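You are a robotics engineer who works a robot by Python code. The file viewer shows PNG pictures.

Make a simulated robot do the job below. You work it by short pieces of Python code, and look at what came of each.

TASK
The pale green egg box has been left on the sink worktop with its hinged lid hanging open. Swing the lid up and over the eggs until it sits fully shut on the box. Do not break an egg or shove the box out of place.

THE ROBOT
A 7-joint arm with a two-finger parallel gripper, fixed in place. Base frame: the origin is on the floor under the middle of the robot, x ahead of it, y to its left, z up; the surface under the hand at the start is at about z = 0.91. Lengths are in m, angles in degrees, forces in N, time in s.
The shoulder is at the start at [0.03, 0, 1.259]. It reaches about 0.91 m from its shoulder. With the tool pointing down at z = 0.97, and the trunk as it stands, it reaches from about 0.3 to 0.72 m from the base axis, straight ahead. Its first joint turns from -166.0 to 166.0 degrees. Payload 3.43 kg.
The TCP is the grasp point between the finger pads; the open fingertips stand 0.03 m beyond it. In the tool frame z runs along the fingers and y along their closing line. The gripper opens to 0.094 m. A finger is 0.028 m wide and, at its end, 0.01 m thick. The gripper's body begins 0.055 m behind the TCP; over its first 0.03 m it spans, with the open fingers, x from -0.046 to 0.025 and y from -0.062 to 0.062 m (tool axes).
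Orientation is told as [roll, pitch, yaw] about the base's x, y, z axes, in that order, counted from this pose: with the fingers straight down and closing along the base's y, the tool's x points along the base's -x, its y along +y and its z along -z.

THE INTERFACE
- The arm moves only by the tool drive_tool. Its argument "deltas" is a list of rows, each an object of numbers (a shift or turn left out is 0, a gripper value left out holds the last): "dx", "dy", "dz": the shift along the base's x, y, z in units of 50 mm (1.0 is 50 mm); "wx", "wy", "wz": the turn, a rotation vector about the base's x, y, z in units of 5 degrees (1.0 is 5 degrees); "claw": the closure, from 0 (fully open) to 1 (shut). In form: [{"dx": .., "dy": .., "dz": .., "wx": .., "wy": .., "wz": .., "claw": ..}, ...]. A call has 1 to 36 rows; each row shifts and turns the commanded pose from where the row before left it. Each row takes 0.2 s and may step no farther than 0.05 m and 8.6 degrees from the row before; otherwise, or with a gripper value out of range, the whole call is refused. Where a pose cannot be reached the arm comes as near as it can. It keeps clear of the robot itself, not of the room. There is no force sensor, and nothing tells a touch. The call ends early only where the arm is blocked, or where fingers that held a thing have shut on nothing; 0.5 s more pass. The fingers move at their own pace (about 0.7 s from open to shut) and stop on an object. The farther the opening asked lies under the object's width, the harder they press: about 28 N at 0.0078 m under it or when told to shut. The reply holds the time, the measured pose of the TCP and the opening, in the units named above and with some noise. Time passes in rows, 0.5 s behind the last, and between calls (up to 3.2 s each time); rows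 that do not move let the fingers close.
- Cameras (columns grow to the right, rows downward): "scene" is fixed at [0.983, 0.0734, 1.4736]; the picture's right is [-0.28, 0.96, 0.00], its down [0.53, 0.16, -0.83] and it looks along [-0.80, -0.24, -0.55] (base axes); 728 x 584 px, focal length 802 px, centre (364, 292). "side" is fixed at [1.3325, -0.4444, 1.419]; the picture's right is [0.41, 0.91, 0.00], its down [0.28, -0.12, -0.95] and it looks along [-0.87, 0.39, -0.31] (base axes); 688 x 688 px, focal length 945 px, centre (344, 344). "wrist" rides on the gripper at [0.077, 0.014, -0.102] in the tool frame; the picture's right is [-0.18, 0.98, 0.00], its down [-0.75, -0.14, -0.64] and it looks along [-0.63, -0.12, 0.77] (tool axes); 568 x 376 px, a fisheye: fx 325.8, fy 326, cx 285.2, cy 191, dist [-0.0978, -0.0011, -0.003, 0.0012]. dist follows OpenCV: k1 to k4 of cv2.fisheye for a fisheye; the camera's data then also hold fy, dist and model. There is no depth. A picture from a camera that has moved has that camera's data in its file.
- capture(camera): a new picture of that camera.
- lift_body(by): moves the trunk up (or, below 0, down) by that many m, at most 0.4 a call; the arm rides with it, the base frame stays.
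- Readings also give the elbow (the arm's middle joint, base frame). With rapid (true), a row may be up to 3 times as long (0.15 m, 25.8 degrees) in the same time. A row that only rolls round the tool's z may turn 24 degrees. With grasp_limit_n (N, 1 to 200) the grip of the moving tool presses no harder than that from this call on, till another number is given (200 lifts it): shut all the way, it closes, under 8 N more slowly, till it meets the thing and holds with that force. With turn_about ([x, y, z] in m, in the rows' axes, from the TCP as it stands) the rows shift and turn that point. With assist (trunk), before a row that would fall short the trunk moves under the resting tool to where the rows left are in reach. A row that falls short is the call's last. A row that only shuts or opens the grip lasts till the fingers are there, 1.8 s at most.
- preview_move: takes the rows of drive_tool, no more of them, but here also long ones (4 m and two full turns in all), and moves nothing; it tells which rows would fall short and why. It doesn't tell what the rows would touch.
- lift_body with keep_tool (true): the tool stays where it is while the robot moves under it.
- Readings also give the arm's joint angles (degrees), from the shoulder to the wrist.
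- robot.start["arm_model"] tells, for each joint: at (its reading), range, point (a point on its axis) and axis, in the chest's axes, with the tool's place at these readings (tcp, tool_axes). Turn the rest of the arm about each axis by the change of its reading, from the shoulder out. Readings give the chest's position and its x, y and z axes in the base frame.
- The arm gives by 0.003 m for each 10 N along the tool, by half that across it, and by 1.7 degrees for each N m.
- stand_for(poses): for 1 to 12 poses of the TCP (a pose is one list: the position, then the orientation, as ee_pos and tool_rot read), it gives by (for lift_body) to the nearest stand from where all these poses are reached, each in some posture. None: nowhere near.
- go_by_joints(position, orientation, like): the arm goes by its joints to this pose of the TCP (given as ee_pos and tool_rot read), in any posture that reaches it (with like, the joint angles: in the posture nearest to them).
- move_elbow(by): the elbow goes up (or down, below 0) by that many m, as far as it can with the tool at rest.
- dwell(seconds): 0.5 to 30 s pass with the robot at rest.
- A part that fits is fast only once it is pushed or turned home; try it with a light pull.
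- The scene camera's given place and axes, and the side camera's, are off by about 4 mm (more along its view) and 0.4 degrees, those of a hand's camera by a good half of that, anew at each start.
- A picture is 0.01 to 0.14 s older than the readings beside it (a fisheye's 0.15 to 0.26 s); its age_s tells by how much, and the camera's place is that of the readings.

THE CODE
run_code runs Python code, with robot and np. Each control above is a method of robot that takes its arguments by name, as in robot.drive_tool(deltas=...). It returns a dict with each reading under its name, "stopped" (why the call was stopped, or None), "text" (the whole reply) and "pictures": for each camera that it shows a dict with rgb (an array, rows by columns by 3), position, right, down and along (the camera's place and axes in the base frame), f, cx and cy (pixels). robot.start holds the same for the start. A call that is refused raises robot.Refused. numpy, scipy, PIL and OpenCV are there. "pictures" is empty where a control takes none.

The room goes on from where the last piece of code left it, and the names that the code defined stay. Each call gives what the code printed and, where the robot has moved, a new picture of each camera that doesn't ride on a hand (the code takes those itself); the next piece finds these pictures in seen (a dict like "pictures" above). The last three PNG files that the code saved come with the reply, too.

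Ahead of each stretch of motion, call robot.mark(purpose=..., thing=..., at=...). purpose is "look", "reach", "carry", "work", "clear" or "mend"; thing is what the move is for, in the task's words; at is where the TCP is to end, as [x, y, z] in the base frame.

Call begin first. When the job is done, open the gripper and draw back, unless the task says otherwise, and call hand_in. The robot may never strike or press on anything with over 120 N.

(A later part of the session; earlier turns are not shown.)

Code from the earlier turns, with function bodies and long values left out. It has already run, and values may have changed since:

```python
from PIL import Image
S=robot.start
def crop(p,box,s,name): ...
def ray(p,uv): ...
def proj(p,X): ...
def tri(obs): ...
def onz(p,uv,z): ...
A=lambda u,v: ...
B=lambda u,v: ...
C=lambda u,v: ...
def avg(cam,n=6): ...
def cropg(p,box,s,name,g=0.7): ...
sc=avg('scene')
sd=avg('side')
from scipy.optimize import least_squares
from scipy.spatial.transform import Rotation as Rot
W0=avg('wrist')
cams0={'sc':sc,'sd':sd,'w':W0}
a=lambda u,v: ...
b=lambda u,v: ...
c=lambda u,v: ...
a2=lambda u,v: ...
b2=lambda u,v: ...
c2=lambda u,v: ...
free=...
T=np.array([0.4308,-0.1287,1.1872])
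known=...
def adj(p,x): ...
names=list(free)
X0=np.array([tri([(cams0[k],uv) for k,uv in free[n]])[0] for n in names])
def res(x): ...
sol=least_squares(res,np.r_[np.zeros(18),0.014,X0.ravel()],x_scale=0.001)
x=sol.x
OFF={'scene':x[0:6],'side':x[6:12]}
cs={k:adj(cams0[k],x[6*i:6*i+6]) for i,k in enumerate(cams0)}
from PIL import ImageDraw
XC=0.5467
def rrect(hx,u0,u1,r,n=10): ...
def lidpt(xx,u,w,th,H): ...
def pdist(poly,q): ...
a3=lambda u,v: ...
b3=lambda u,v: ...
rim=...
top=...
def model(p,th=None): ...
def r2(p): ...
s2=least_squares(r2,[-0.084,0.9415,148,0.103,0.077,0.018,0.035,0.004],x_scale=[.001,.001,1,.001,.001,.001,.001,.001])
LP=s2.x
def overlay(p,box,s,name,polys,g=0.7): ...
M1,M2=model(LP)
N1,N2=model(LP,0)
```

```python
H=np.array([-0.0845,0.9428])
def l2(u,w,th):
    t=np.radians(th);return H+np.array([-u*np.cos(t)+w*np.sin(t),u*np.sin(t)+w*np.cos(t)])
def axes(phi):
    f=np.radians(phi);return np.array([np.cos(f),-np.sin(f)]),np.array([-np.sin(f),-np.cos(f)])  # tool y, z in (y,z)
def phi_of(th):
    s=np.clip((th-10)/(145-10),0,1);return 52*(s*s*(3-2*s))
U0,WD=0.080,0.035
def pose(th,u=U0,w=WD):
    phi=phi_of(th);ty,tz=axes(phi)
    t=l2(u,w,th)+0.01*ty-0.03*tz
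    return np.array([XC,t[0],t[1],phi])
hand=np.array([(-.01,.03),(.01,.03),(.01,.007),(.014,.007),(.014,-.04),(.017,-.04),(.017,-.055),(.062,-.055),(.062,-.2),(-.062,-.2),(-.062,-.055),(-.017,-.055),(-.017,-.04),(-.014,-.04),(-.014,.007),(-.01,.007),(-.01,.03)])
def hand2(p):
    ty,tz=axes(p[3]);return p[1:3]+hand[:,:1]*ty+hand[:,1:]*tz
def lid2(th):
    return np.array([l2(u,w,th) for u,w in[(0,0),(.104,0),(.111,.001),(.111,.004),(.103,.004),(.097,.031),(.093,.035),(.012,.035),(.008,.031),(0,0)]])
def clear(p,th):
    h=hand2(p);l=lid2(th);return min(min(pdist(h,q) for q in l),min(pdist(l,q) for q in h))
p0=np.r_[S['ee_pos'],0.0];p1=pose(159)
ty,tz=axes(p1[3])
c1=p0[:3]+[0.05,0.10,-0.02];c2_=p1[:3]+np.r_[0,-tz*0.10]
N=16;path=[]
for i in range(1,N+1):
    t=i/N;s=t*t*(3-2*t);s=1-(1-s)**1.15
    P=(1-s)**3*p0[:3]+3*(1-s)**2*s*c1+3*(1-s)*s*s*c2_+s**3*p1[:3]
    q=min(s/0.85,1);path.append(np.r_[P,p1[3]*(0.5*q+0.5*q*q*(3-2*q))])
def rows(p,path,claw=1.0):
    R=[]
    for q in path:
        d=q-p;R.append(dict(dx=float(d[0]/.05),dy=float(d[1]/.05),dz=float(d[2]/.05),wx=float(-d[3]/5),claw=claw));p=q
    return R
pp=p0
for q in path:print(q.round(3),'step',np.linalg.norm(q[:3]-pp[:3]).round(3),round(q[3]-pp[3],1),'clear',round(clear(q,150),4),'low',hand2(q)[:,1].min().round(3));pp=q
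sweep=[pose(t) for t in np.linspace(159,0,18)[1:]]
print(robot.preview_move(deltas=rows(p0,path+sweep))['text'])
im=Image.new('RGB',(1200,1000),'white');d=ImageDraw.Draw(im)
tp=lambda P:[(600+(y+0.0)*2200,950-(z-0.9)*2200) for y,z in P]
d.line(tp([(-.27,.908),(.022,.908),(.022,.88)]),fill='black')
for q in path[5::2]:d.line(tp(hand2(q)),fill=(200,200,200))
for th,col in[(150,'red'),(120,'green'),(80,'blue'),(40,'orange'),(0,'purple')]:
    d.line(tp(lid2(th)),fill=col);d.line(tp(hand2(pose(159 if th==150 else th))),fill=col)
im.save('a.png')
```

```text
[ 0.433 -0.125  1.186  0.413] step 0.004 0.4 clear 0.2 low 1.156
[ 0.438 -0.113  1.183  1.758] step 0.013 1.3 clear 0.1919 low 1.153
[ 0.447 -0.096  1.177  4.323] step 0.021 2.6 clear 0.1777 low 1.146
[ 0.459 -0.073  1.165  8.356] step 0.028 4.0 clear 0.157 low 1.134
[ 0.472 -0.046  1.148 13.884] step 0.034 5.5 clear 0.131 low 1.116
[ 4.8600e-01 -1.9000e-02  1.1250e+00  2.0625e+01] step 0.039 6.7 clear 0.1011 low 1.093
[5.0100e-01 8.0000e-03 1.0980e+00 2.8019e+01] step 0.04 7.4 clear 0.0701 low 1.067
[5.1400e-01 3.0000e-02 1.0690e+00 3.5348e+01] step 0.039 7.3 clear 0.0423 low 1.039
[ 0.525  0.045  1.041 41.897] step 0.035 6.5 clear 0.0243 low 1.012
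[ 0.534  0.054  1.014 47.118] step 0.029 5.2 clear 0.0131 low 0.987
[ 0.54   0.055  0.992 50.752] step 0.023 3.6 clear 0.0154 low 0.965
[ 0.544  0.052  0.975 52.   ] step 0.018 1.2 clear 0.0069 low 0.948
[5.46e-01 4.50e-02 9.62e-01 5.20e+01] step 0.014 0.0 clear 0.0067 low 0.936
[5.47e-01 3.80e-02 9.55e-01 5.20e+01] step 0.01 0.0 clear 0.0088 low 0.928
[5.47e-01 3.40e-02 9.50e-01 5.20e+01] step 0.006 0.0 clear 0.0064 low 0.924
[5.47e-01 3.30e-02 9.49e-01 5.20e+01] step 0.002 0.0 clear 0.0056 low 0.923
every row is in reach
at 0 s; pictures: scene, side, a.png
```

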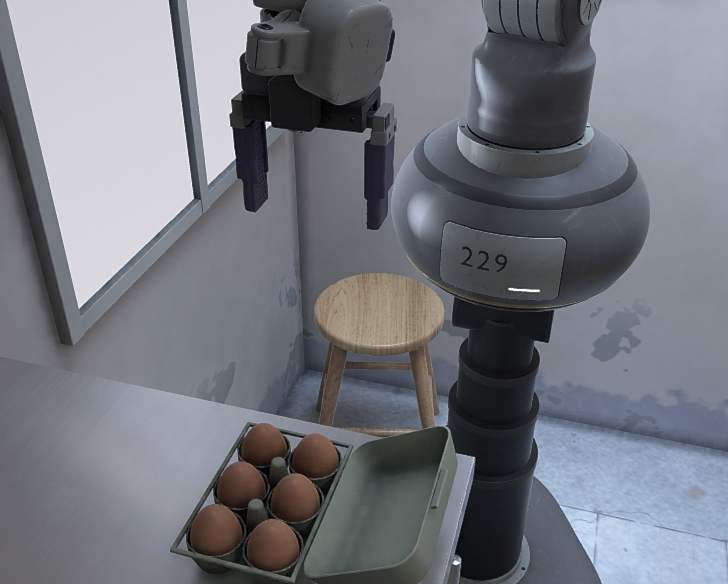

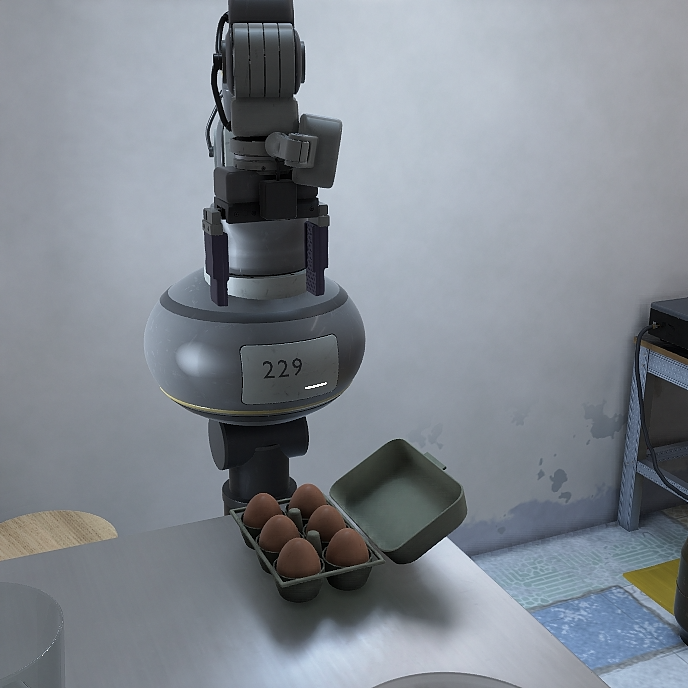

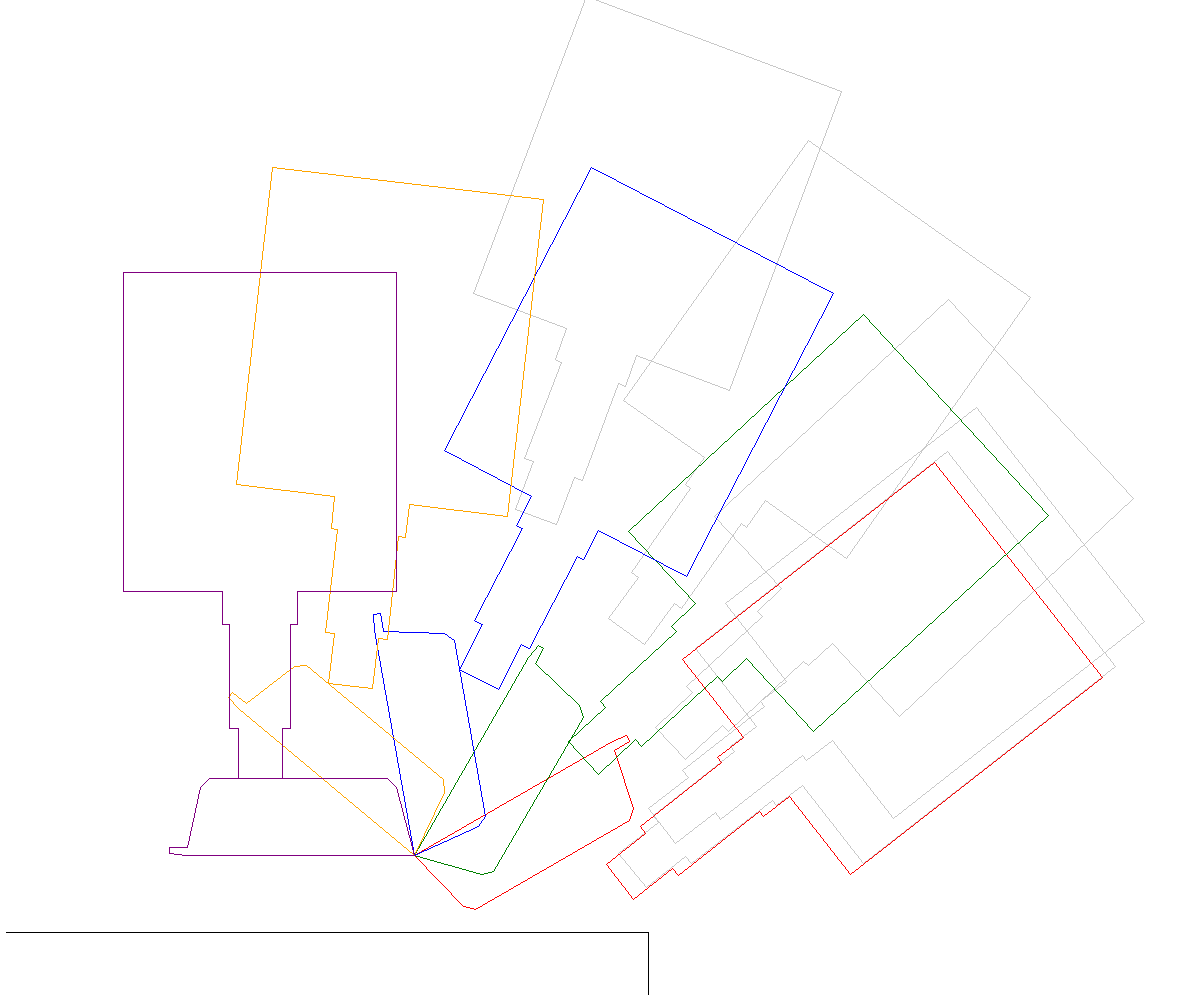

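```python
c1=p0[:3]+[0.05,0.10,-0.03];c2_=p1[:3]+[0,0.105,0.055]
N=17;path=[]
for i in range(1,N+1):
    t=i/N;s=t*t*(3-2*t);s=1-(1-s)**1.1
    P=(1-s)**3*p0[:3]+3*(1-s)**2*s*c1+3*(1-s)*s*s*c2_+s**3*p1[:3]
    q=min(s/0.85,1);path.append(np.r_[P,p1[3]*(0.5*q+0.5*q*q*(3-2*q))])
print([round(clear(q,150),4) for q in path])
robot.mark(purpose='reach',thing='egg box lid',at=[float(v) for v in p1[:3]])
r=robot.drive_tool(deltas=rows(p0,path));cur=p1.copy()
print(r['text'])
def look(th=None):
    global P_sc,P_sd,P_w
    P_sc=adj(avg('scene',3),OFF['scene']);P_sd=adj(avg('side',3),OFF['side']);P_w=avg('wrist',2)
    h=hand2(cur);polys=[(np.c_[np.full(len(h),XC+0.014),h],'lime')]
    if th is not None:
        M1,M2=model(LP,th);polys+=[(M1,'red'),(M2,'yellow')]
    overlay(P_sc,(150,300,560,584),3,'a.png',polys);overlay(P_sd,(215,370,545,620),4,'b.png',polys);cropg(P_w,(0,0,568,376),2,'c.png',0.9)
look(150)
```

```text
[np.float64(0.2001), np.float64(0.1925), np.float64(0.1794), np.float64(0.1603), np.float64(0.1362), np.float64(0.1085), np.float64(0.0795), np.float64(0.0533), np.float64(0.036), np.float64(0.0257), np.float64(0.0231), np.float64(0.0226), np.float64(0.0141), np.float64(0.0104), np.float64(0.0105), np.float64(0.007), np.float64(0.0056)]
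t: 3.9
ee_pos: [0.5461, 0.0331, 0.9496]
tool_rot: [-52.1, 0.1, 0.1]
opening: 0.0001
joint angles: [-31.7, 71.2, -16.9, 81.1, -37.1, 58.4, 51.0]
elbow: [0.3414, 0.1754, 1.3435]
joints allow a turn about the tool's z of: [180.0, -240.0]
trunk travel left (down, up): [-0.268, 0.322]
chest position: [0.0, -0.0, 1.2604]
chest axes: [[1.0, 0.0, -0.0002], [0.0, 1.0, -0.0001], [0.0002, 0.0001, 1.0]]
at 4 s; pictures: scene, side, a.png, b.png, c.png
```

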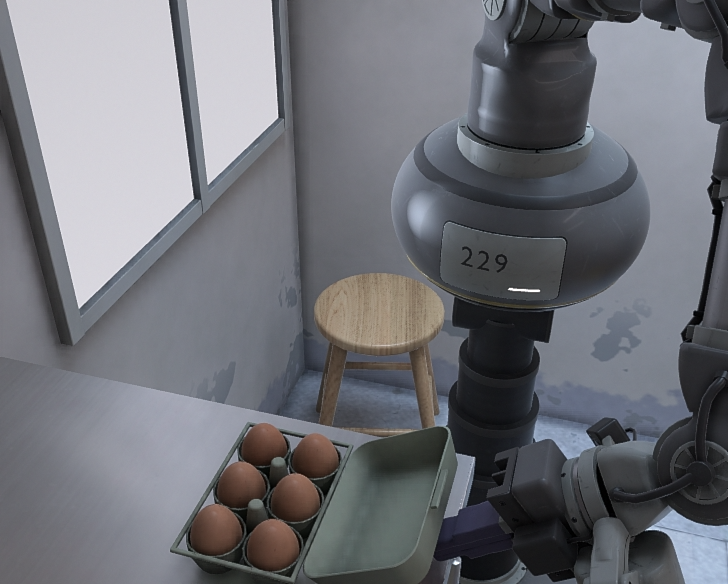

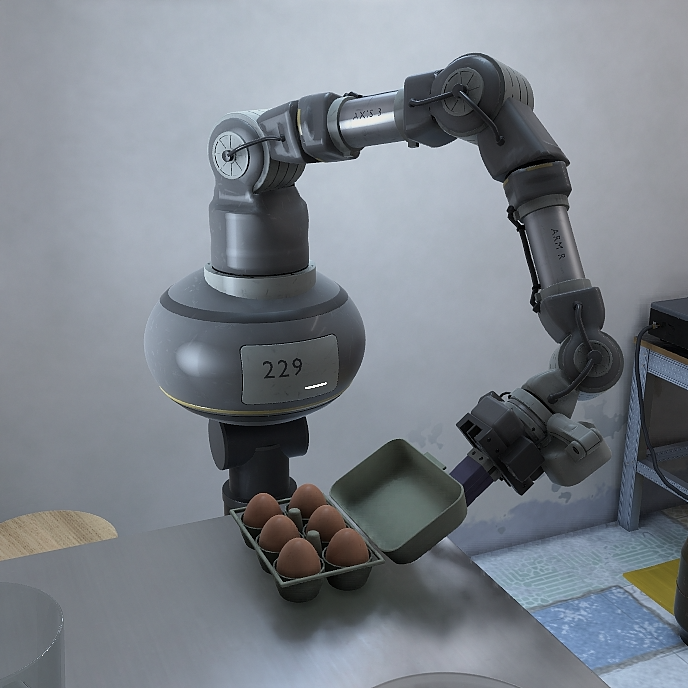

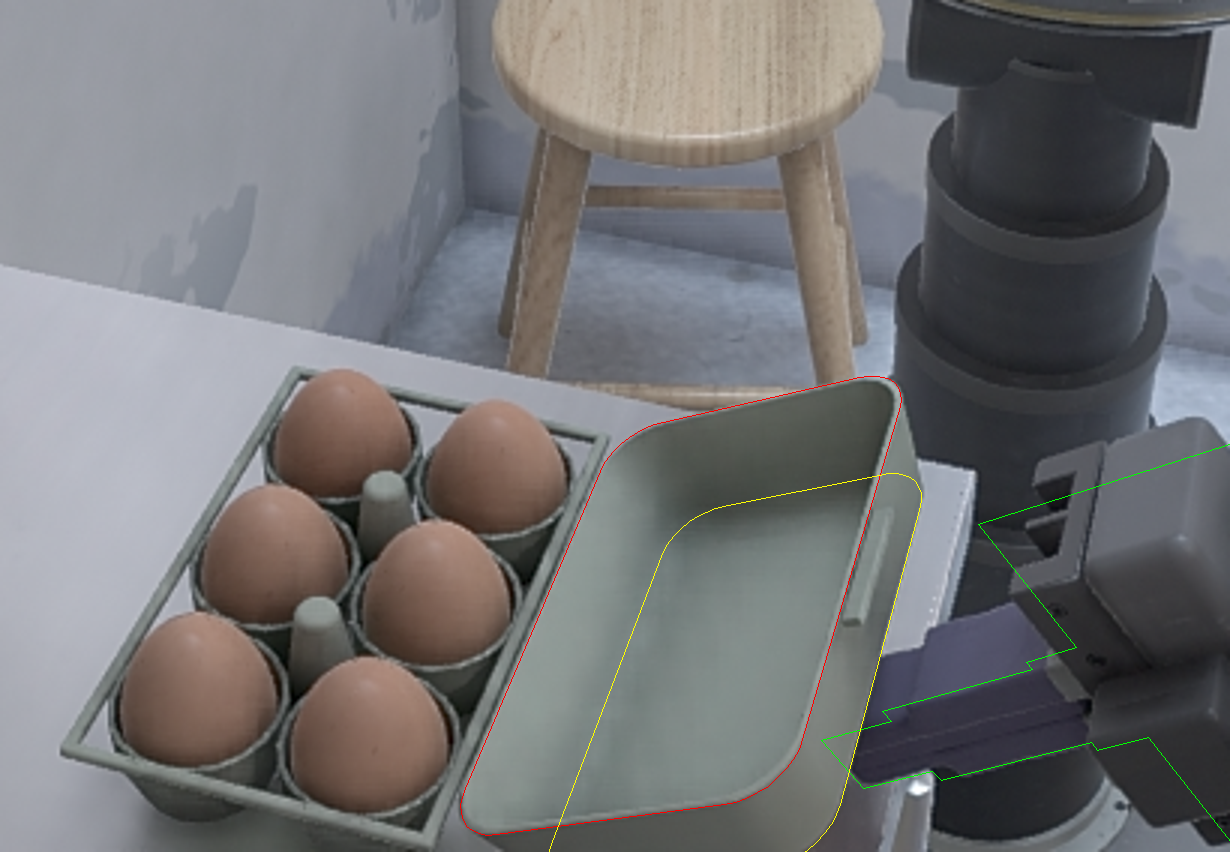

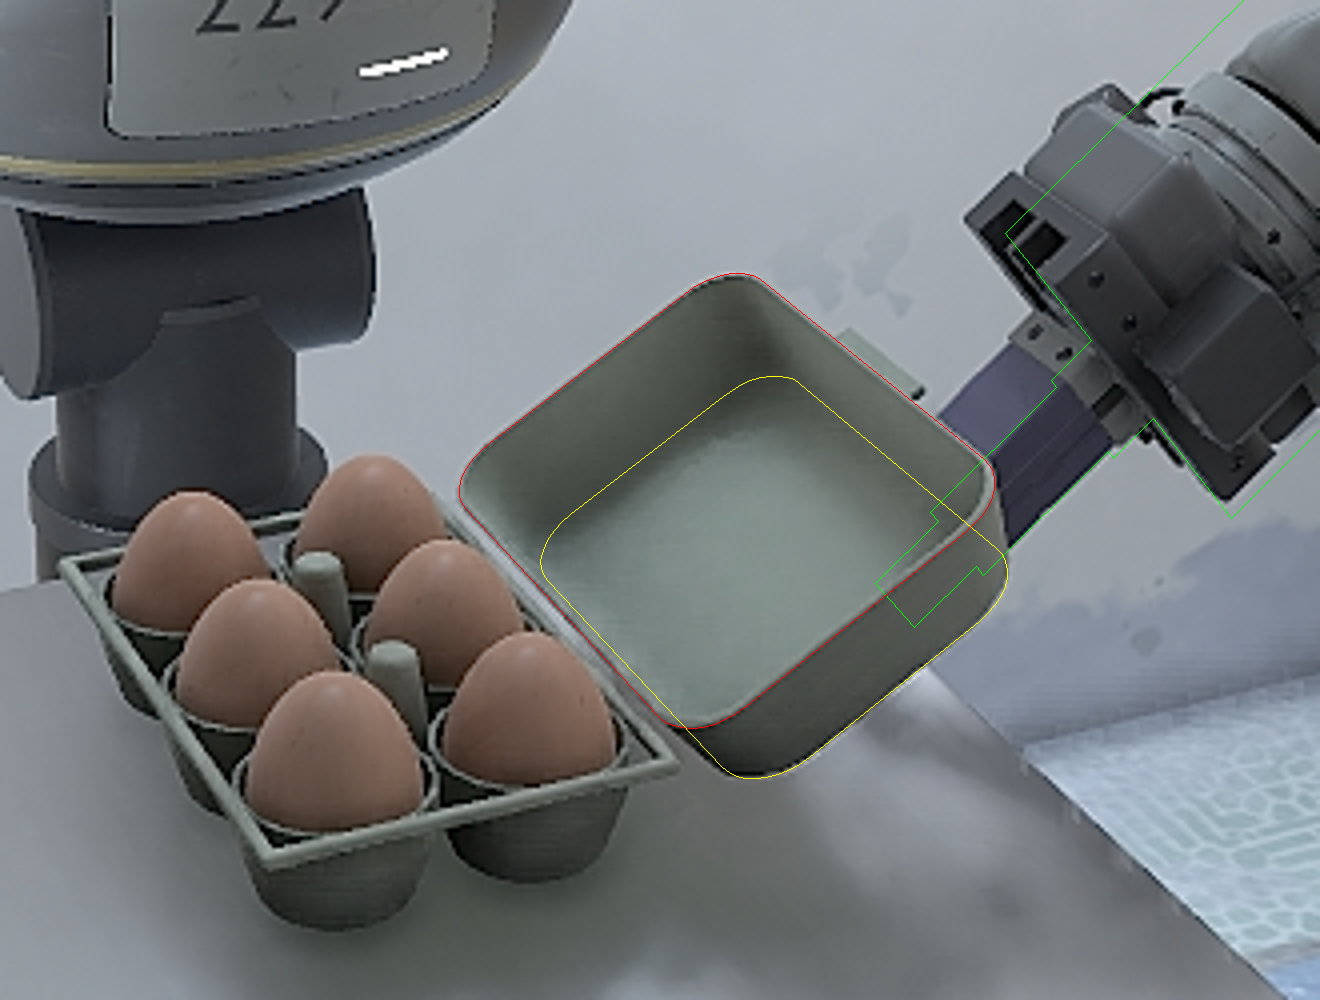

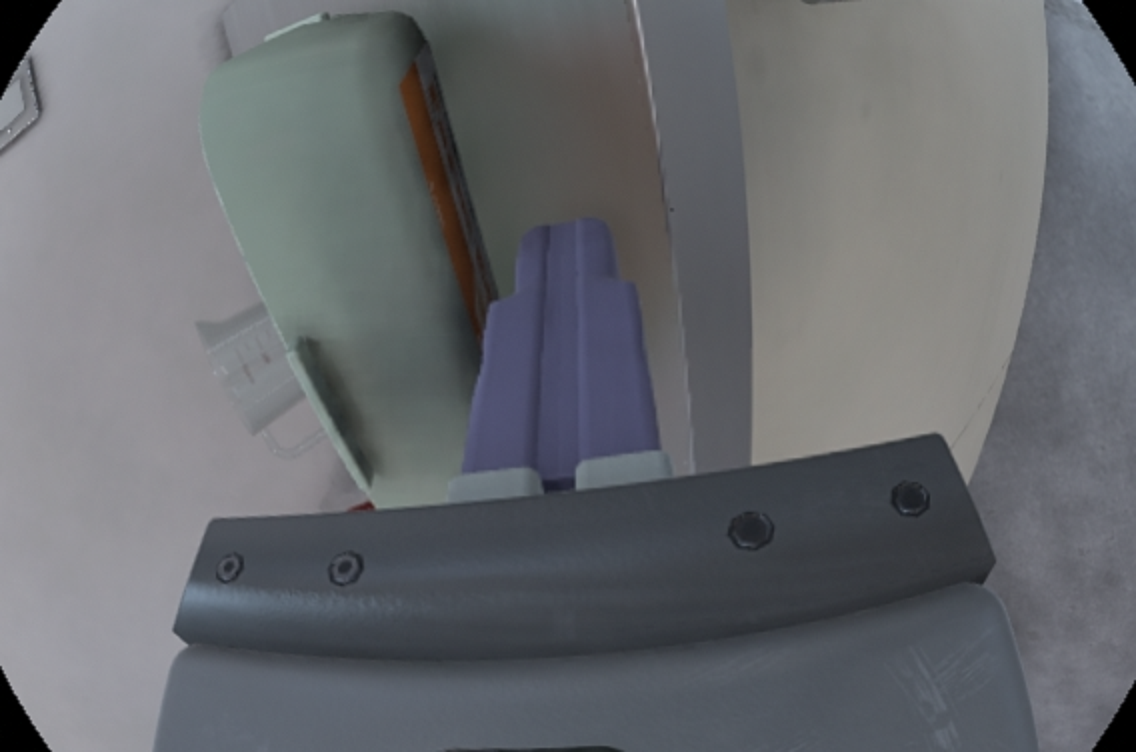

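```python
for uv in [(430,45),(460,170),(497,297),(400,88),(440,220)]:
    o,d=ray(P_w,np.array(uv)/2)
    t=np.radians(150);U=np.array([0,-np.cos(t),np.sin(t)]);Wv=np.array([0,np.sin(t),np.cos(t)]);O=np.array([XC,*H])
    out=[]
    for u in (0.012,0.02,0.085,0.092):
        k=(u-(o-O)@U)/(d@U);X=o+k*d-O;out.append((u,round(X[0],3),round(X@Wv,4)))
    print(uv,[tuple(float(z) for z in q) for q in out])
M1,M2=model(LP,150)
overlay(P_w,(80,0,340,270),4,'c.png',[(M1,'red'),(M2,'yellow')])
```

```text
(430, 45) [(0.012, -0.057, 0.0323), (0.02, -0.058, 0.0331), (0.085, -0.065, 0.0398), (0.092, -0.066, 0.0405)]
(460, 170) [(0.012, -0.013, 0.0312), (0.02, -0.016, 0.0321), (0.085, -0.038, 0.0391), (0.092, -0.04, 0.0399)]
(497, 297) [(0.012, 0.036, 0.0315), (0.02, 0.031, 0.0324), (0.085, -0.007, 0.0393), (0.092, -0.011, 0.04)]
(400, 88) [(0.012, -0.046, 0.0201), (0.02, -0.047, 0.0215), (0.085, -0.058, 0.0322), (0.092, -0.059, 0.0333)]
(440, 220) [(0.012, 0.002, 0.0205), (0.02, -0.001, 0.0218), (0.085, -0.028, 0.0324), (0.092, -0.031, 0.0335)]
at 4 s; pictures: c.png
```

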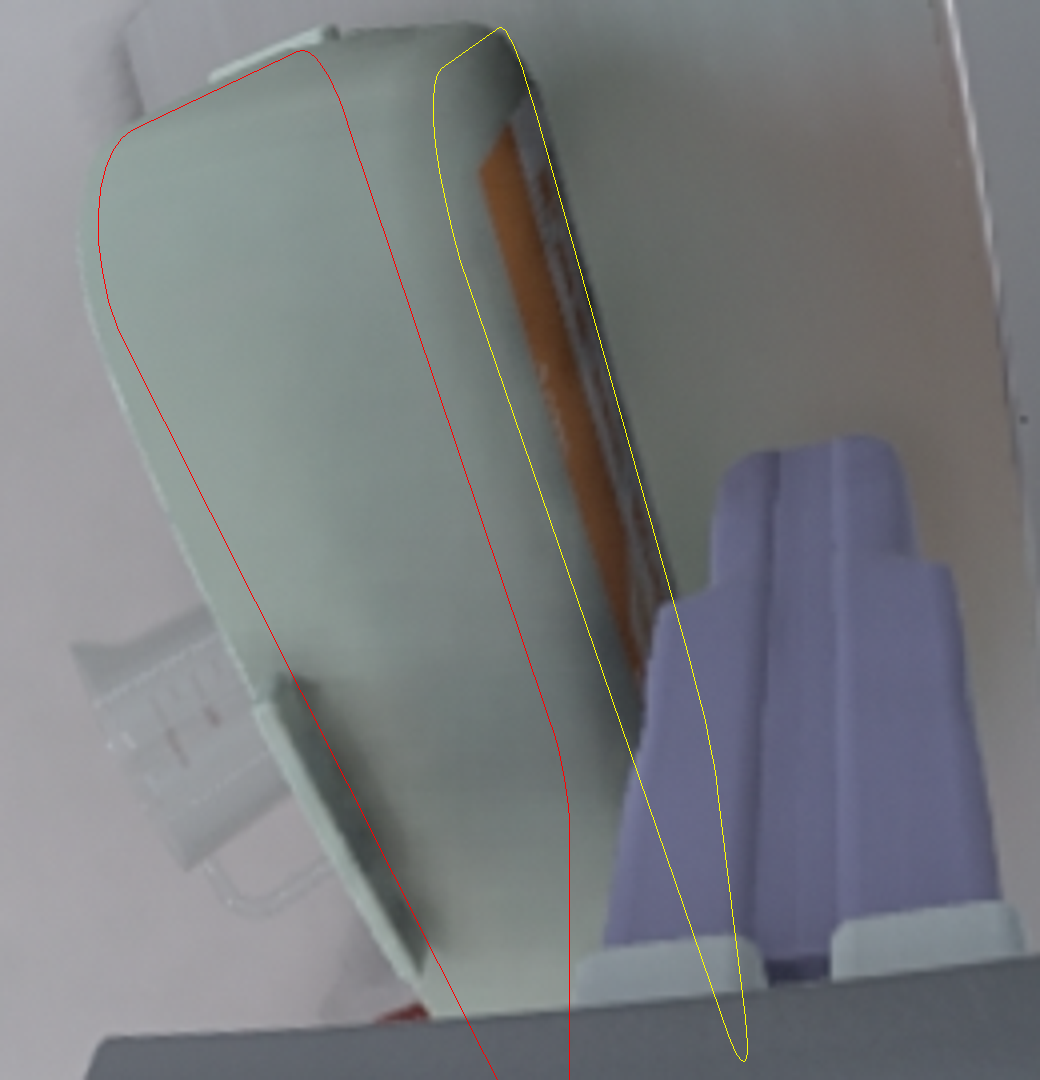

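```python
v=np.r_[2,3.5,5,np.full(21,6.0),5,4,3,2];v=v*(159-7)/v.sum()
ths=159-np.cumsum(v)
sweep=[pose(t) for t in ths]
robot.mark(purpose='work',thing='egg box lid',at=[float(z) for z in sweep[-1][:3]])
r=robot.drive_tool(deltas=rows(cur,sweep));cur=sweep[-1].copy()
print(r['text'])
look(8)
```

```text
t: 10.1
ee_pos: [0.546, -0.1499, 1.0187]
tool_rot: [0.0, -0.3, 0.0]
opening: 0.0001
joint angles: [23.9, 50.2, 10.9, 92.7, -13.3, 38.2, -6.4]
elbow: [0.3091, -0.1162, 1.4655]
joints allow a turn about the tool's z of: [230.0, -200.0]
trunk travel left (down, up): [-0.268, 0.322]
chest position: [0.0, -0.0002, 1.2604]
chest axes: [[1.0, 0.0, -0.0003], [0.0, 1.0, 0.0001], [0.0003, -0.0001, 1.0]]
at 10 s; pictures: scene, side, a.png, b.png, c.png
```

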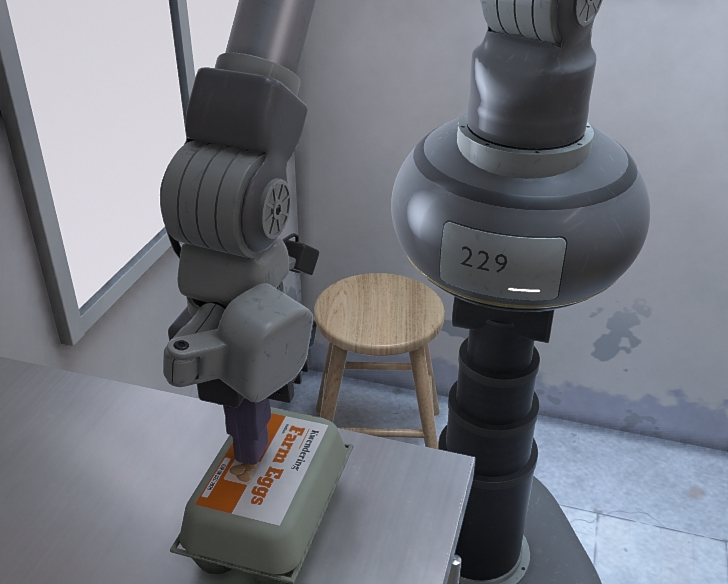

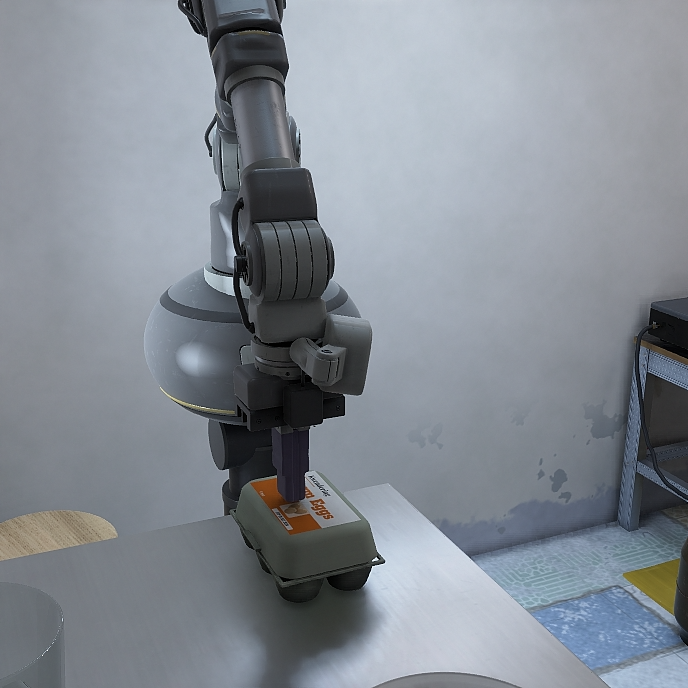

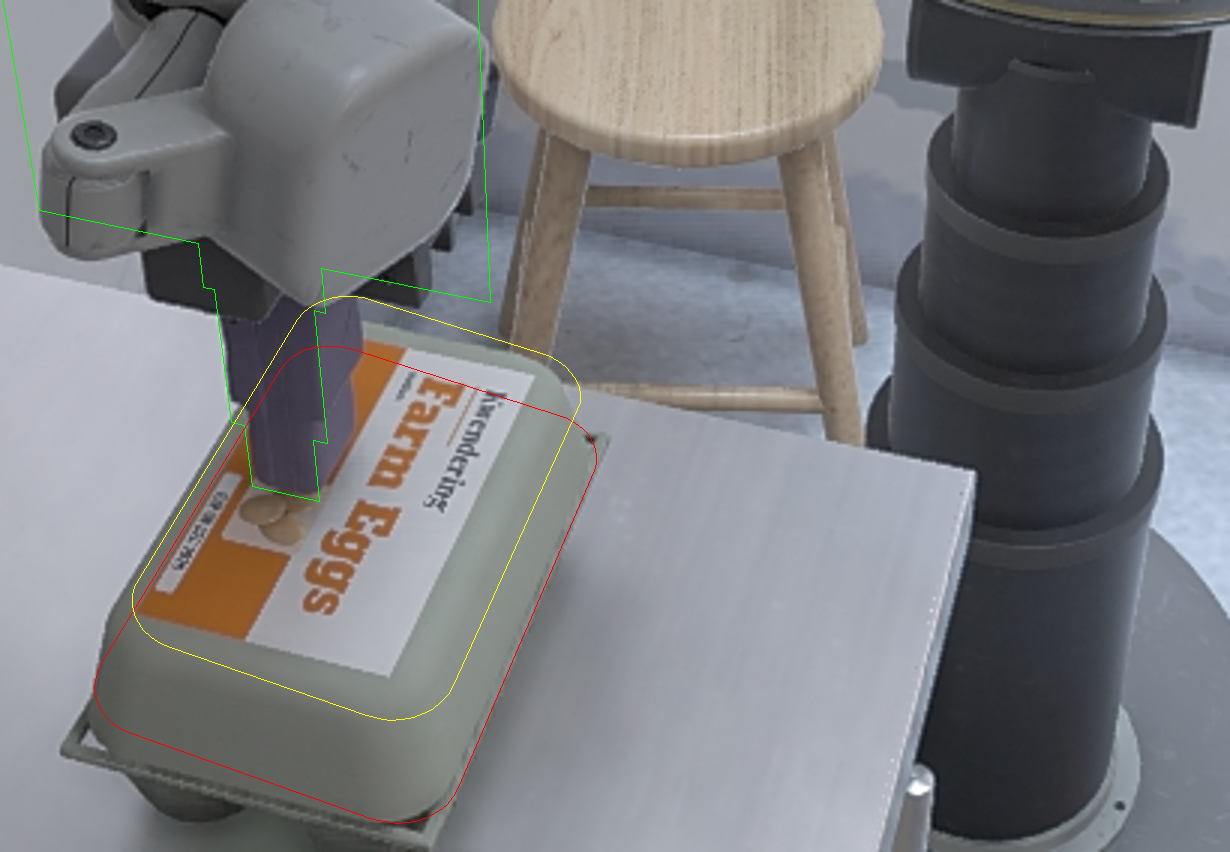

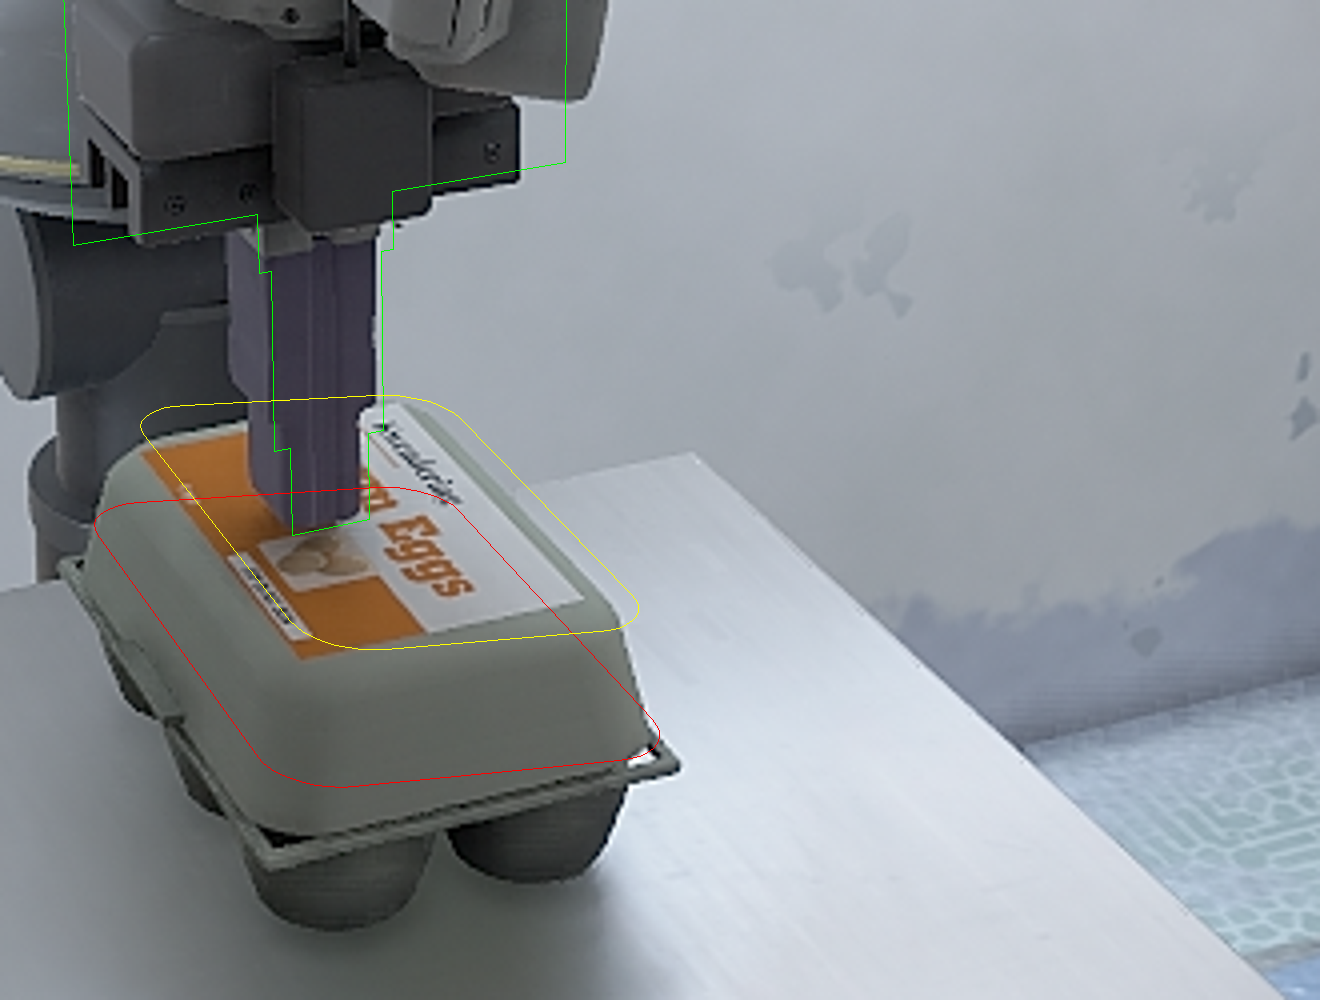

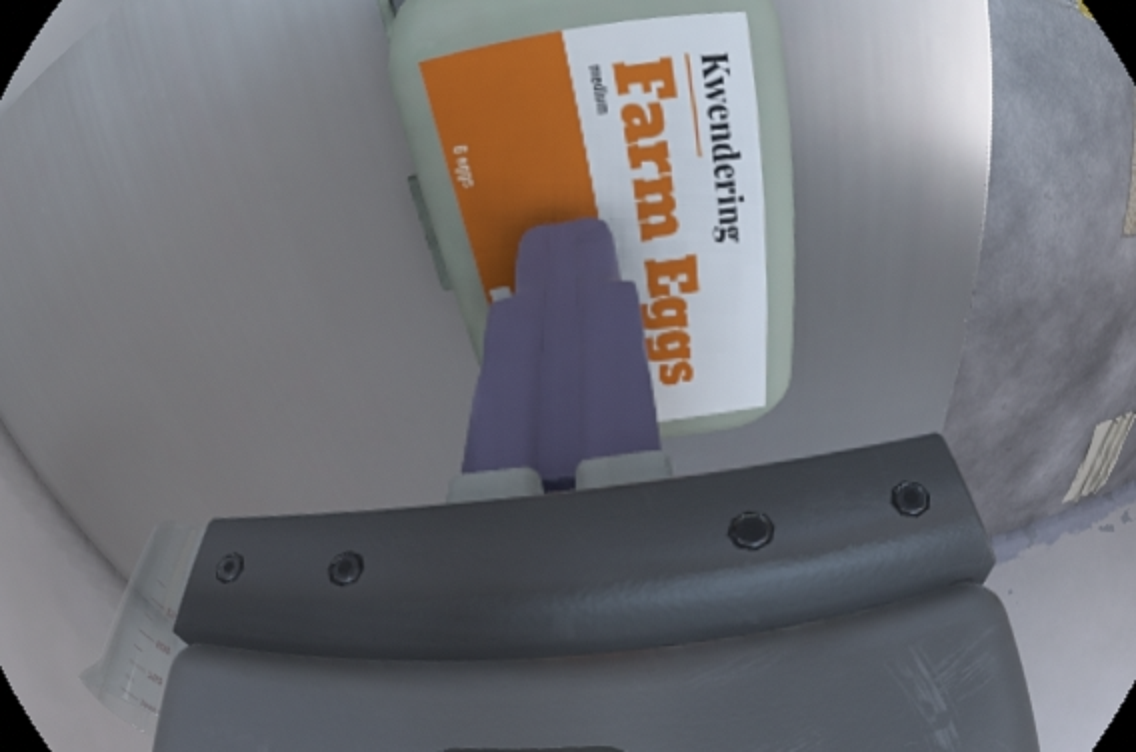

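```python
P_sc=adj(avg('scene',8),OFF['scene']);P_sd=adj(avg('side',8),OFF['side'])
Pw=adj(P_w,x[12:18])
a4=lambda u,v:(P_sc,np.array([150+u/3,300+v/3]))
b4=lambda u,v:(P_sd,np.array([215+u/4,370+v/4]))
c4=lambda u,v:(Pw,np.array([u/2,v/2]))
for k,o in {'far-front':[a4(133,611),b4(301,660)],'far-hinge':[a4(389,677),b4(585,599),c4(765,405)],'near-hinge':[a4(535,375),b4(399,404),c4(746,12)],'near-front':[b4(141,453),c4(419,63)],'near-mid':[a4(406,348),c4(562,30)],'far-mid':[a4(245,640),b4(427,633)]}.items():
    X,e=tri(o);print(k,X.round(4),e)
cropg(P_sd,(220,460,400,610),7,'a.png',0.55)
N1,N2=model(LP,0)
overlay(P_sd,(220,460,400,610),7,'b.png',[(N1,'red')],0.55)
cropg(P_sc,(160,400,370,584),6,'c.png',0.55)
```

```text
far-front [ 0.6048 -0.1745  0.9799] [array([0.1, 0.4]), array([-0.2, -0.3])]
far-hinge [ 0.605  -0.1023  0.9794] [array([ 0.2, -0.1]), array([-0.1,  0.2]), array([-0.1,  0.3])]
near-hinge [ 0.4891 -0.1021  0.9796] [array([-0.1,  0.1]), array([ 0.4, -0.2]), array([-1. , -0.3])]
near-front [ 0.4892 -0.174   0.9795] [array([ 0.1, -0. ]), array([-0.2, -0. ])]
near-mid [ 0.4891 -0.1423  0.9797] [array([0.3, 0. ]), array([-0.6,  0.3])]
far-mid [ 0.6046 -0.1428  0.9794] [array([-0., -0.]), array([ 0., -0.])]
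at 10 s; pictures: a.png, b.png, c.png
```

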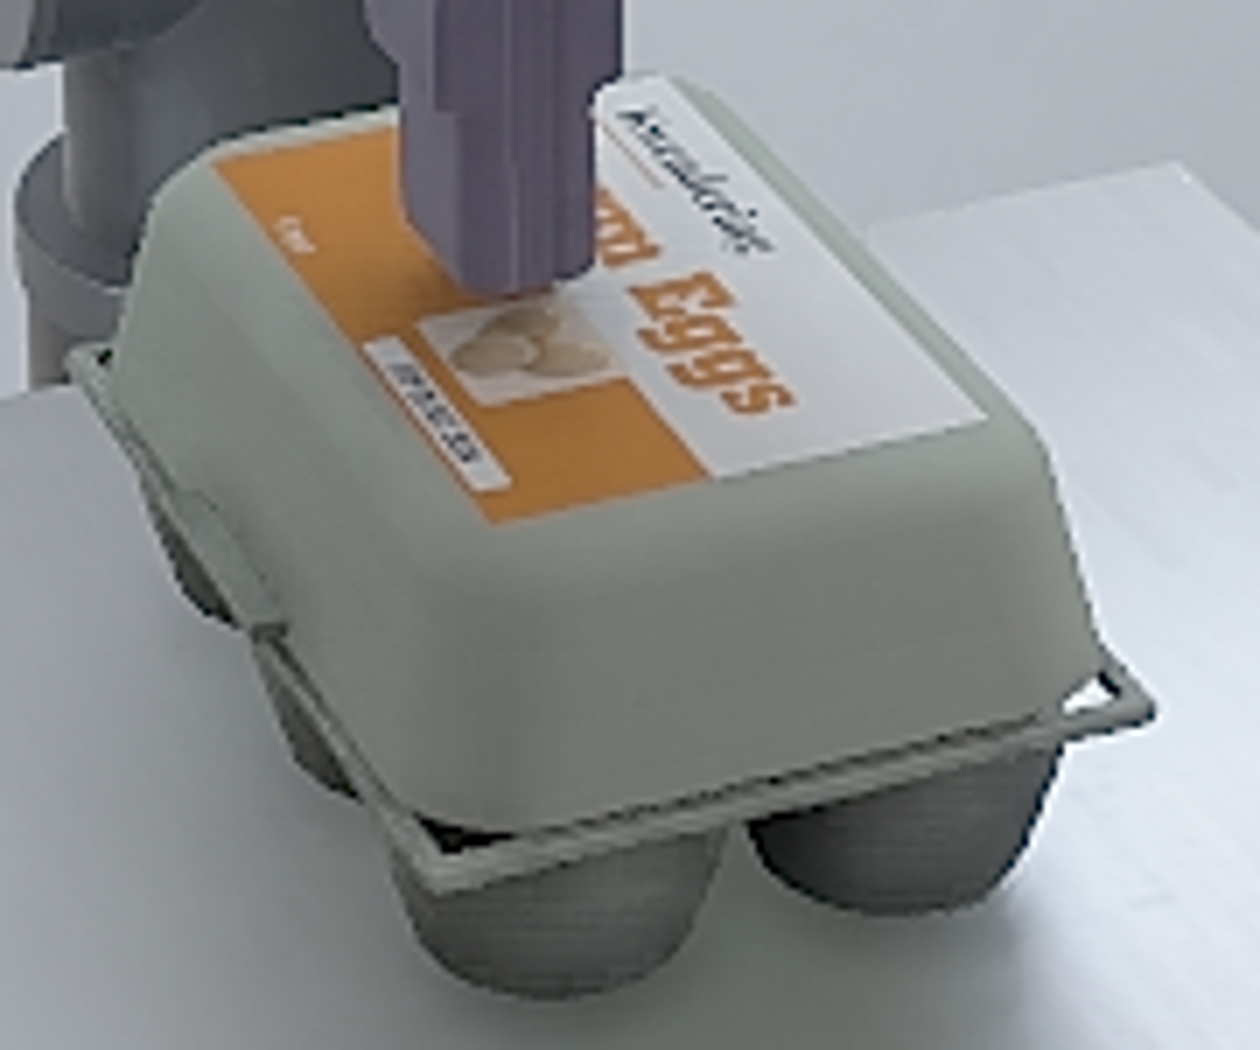

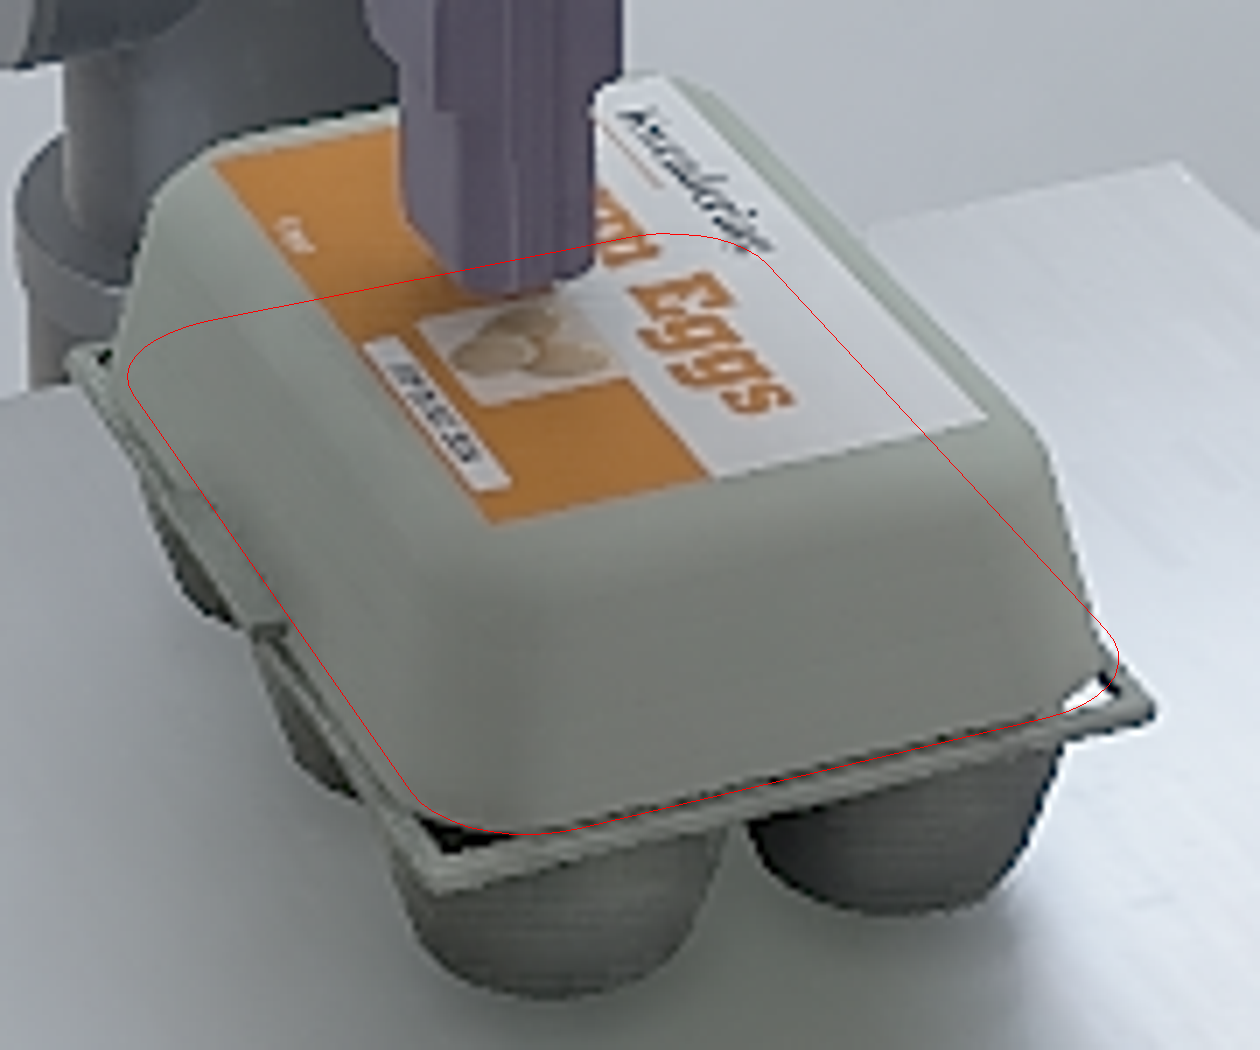

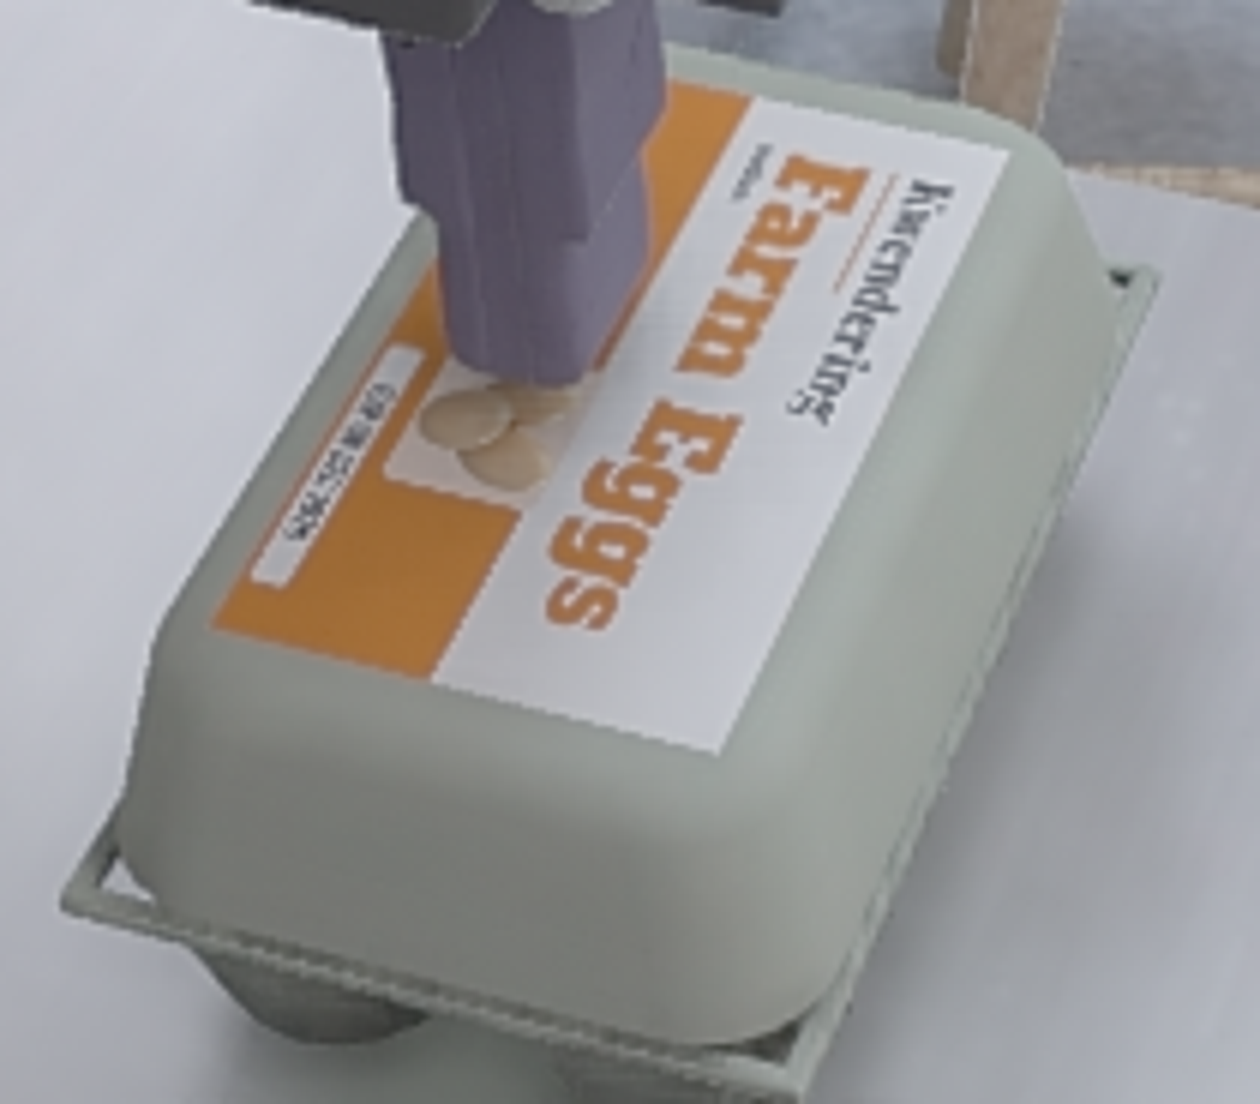

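```python
end=cur+[-0.05,0,0.13,0]
ts=np.arange(1,8)/7;path=[cur+(end-cur)*(t*t*(3-2*t)) for t in ts]
R=rows(cur,path)
for q,cl in zip(R,[1,0.75,0.5,0.25,0,0,0]):q['claw']=cl
robot.mark(purpose='clear',thing='egg box lid',at=[float(z) for z in end[:3]])
r=robot.drive_tool(deltas=R);cur=end
print(r['text'])
cropg(avg('side',6),(220,460,400,610),6,'a.png',0.55)
cropg(avg('wrist',2),(0,0,568,376),2,'b.png',0.9)
```

```text
t: 12.1
ee_pos: [0.4974, -0.1506, 1.1465]
tool_rot: [-0.2, -0.1, 0.2]
opening: 0.0938
joint angles: [29.6, 31.5, 15.5, 102.2, -11.0, 47.6, -9.0]
elbow: [0.2255, -0.1001, 1.5535]
joints allow a turn about the tool's z of: [240.0, -200.0]
trunk travel left (down, up): [-0.268, 0.322]
chest position: [0.0, -0.0, 1.2601]
chest axes: [[1.0, 0.0, -0.0002], [0.0, 1.0, 0.0], [0.0002, 0.0, 1.0]]
at 12 s; pictures: scene, side, a.png, b.png
```

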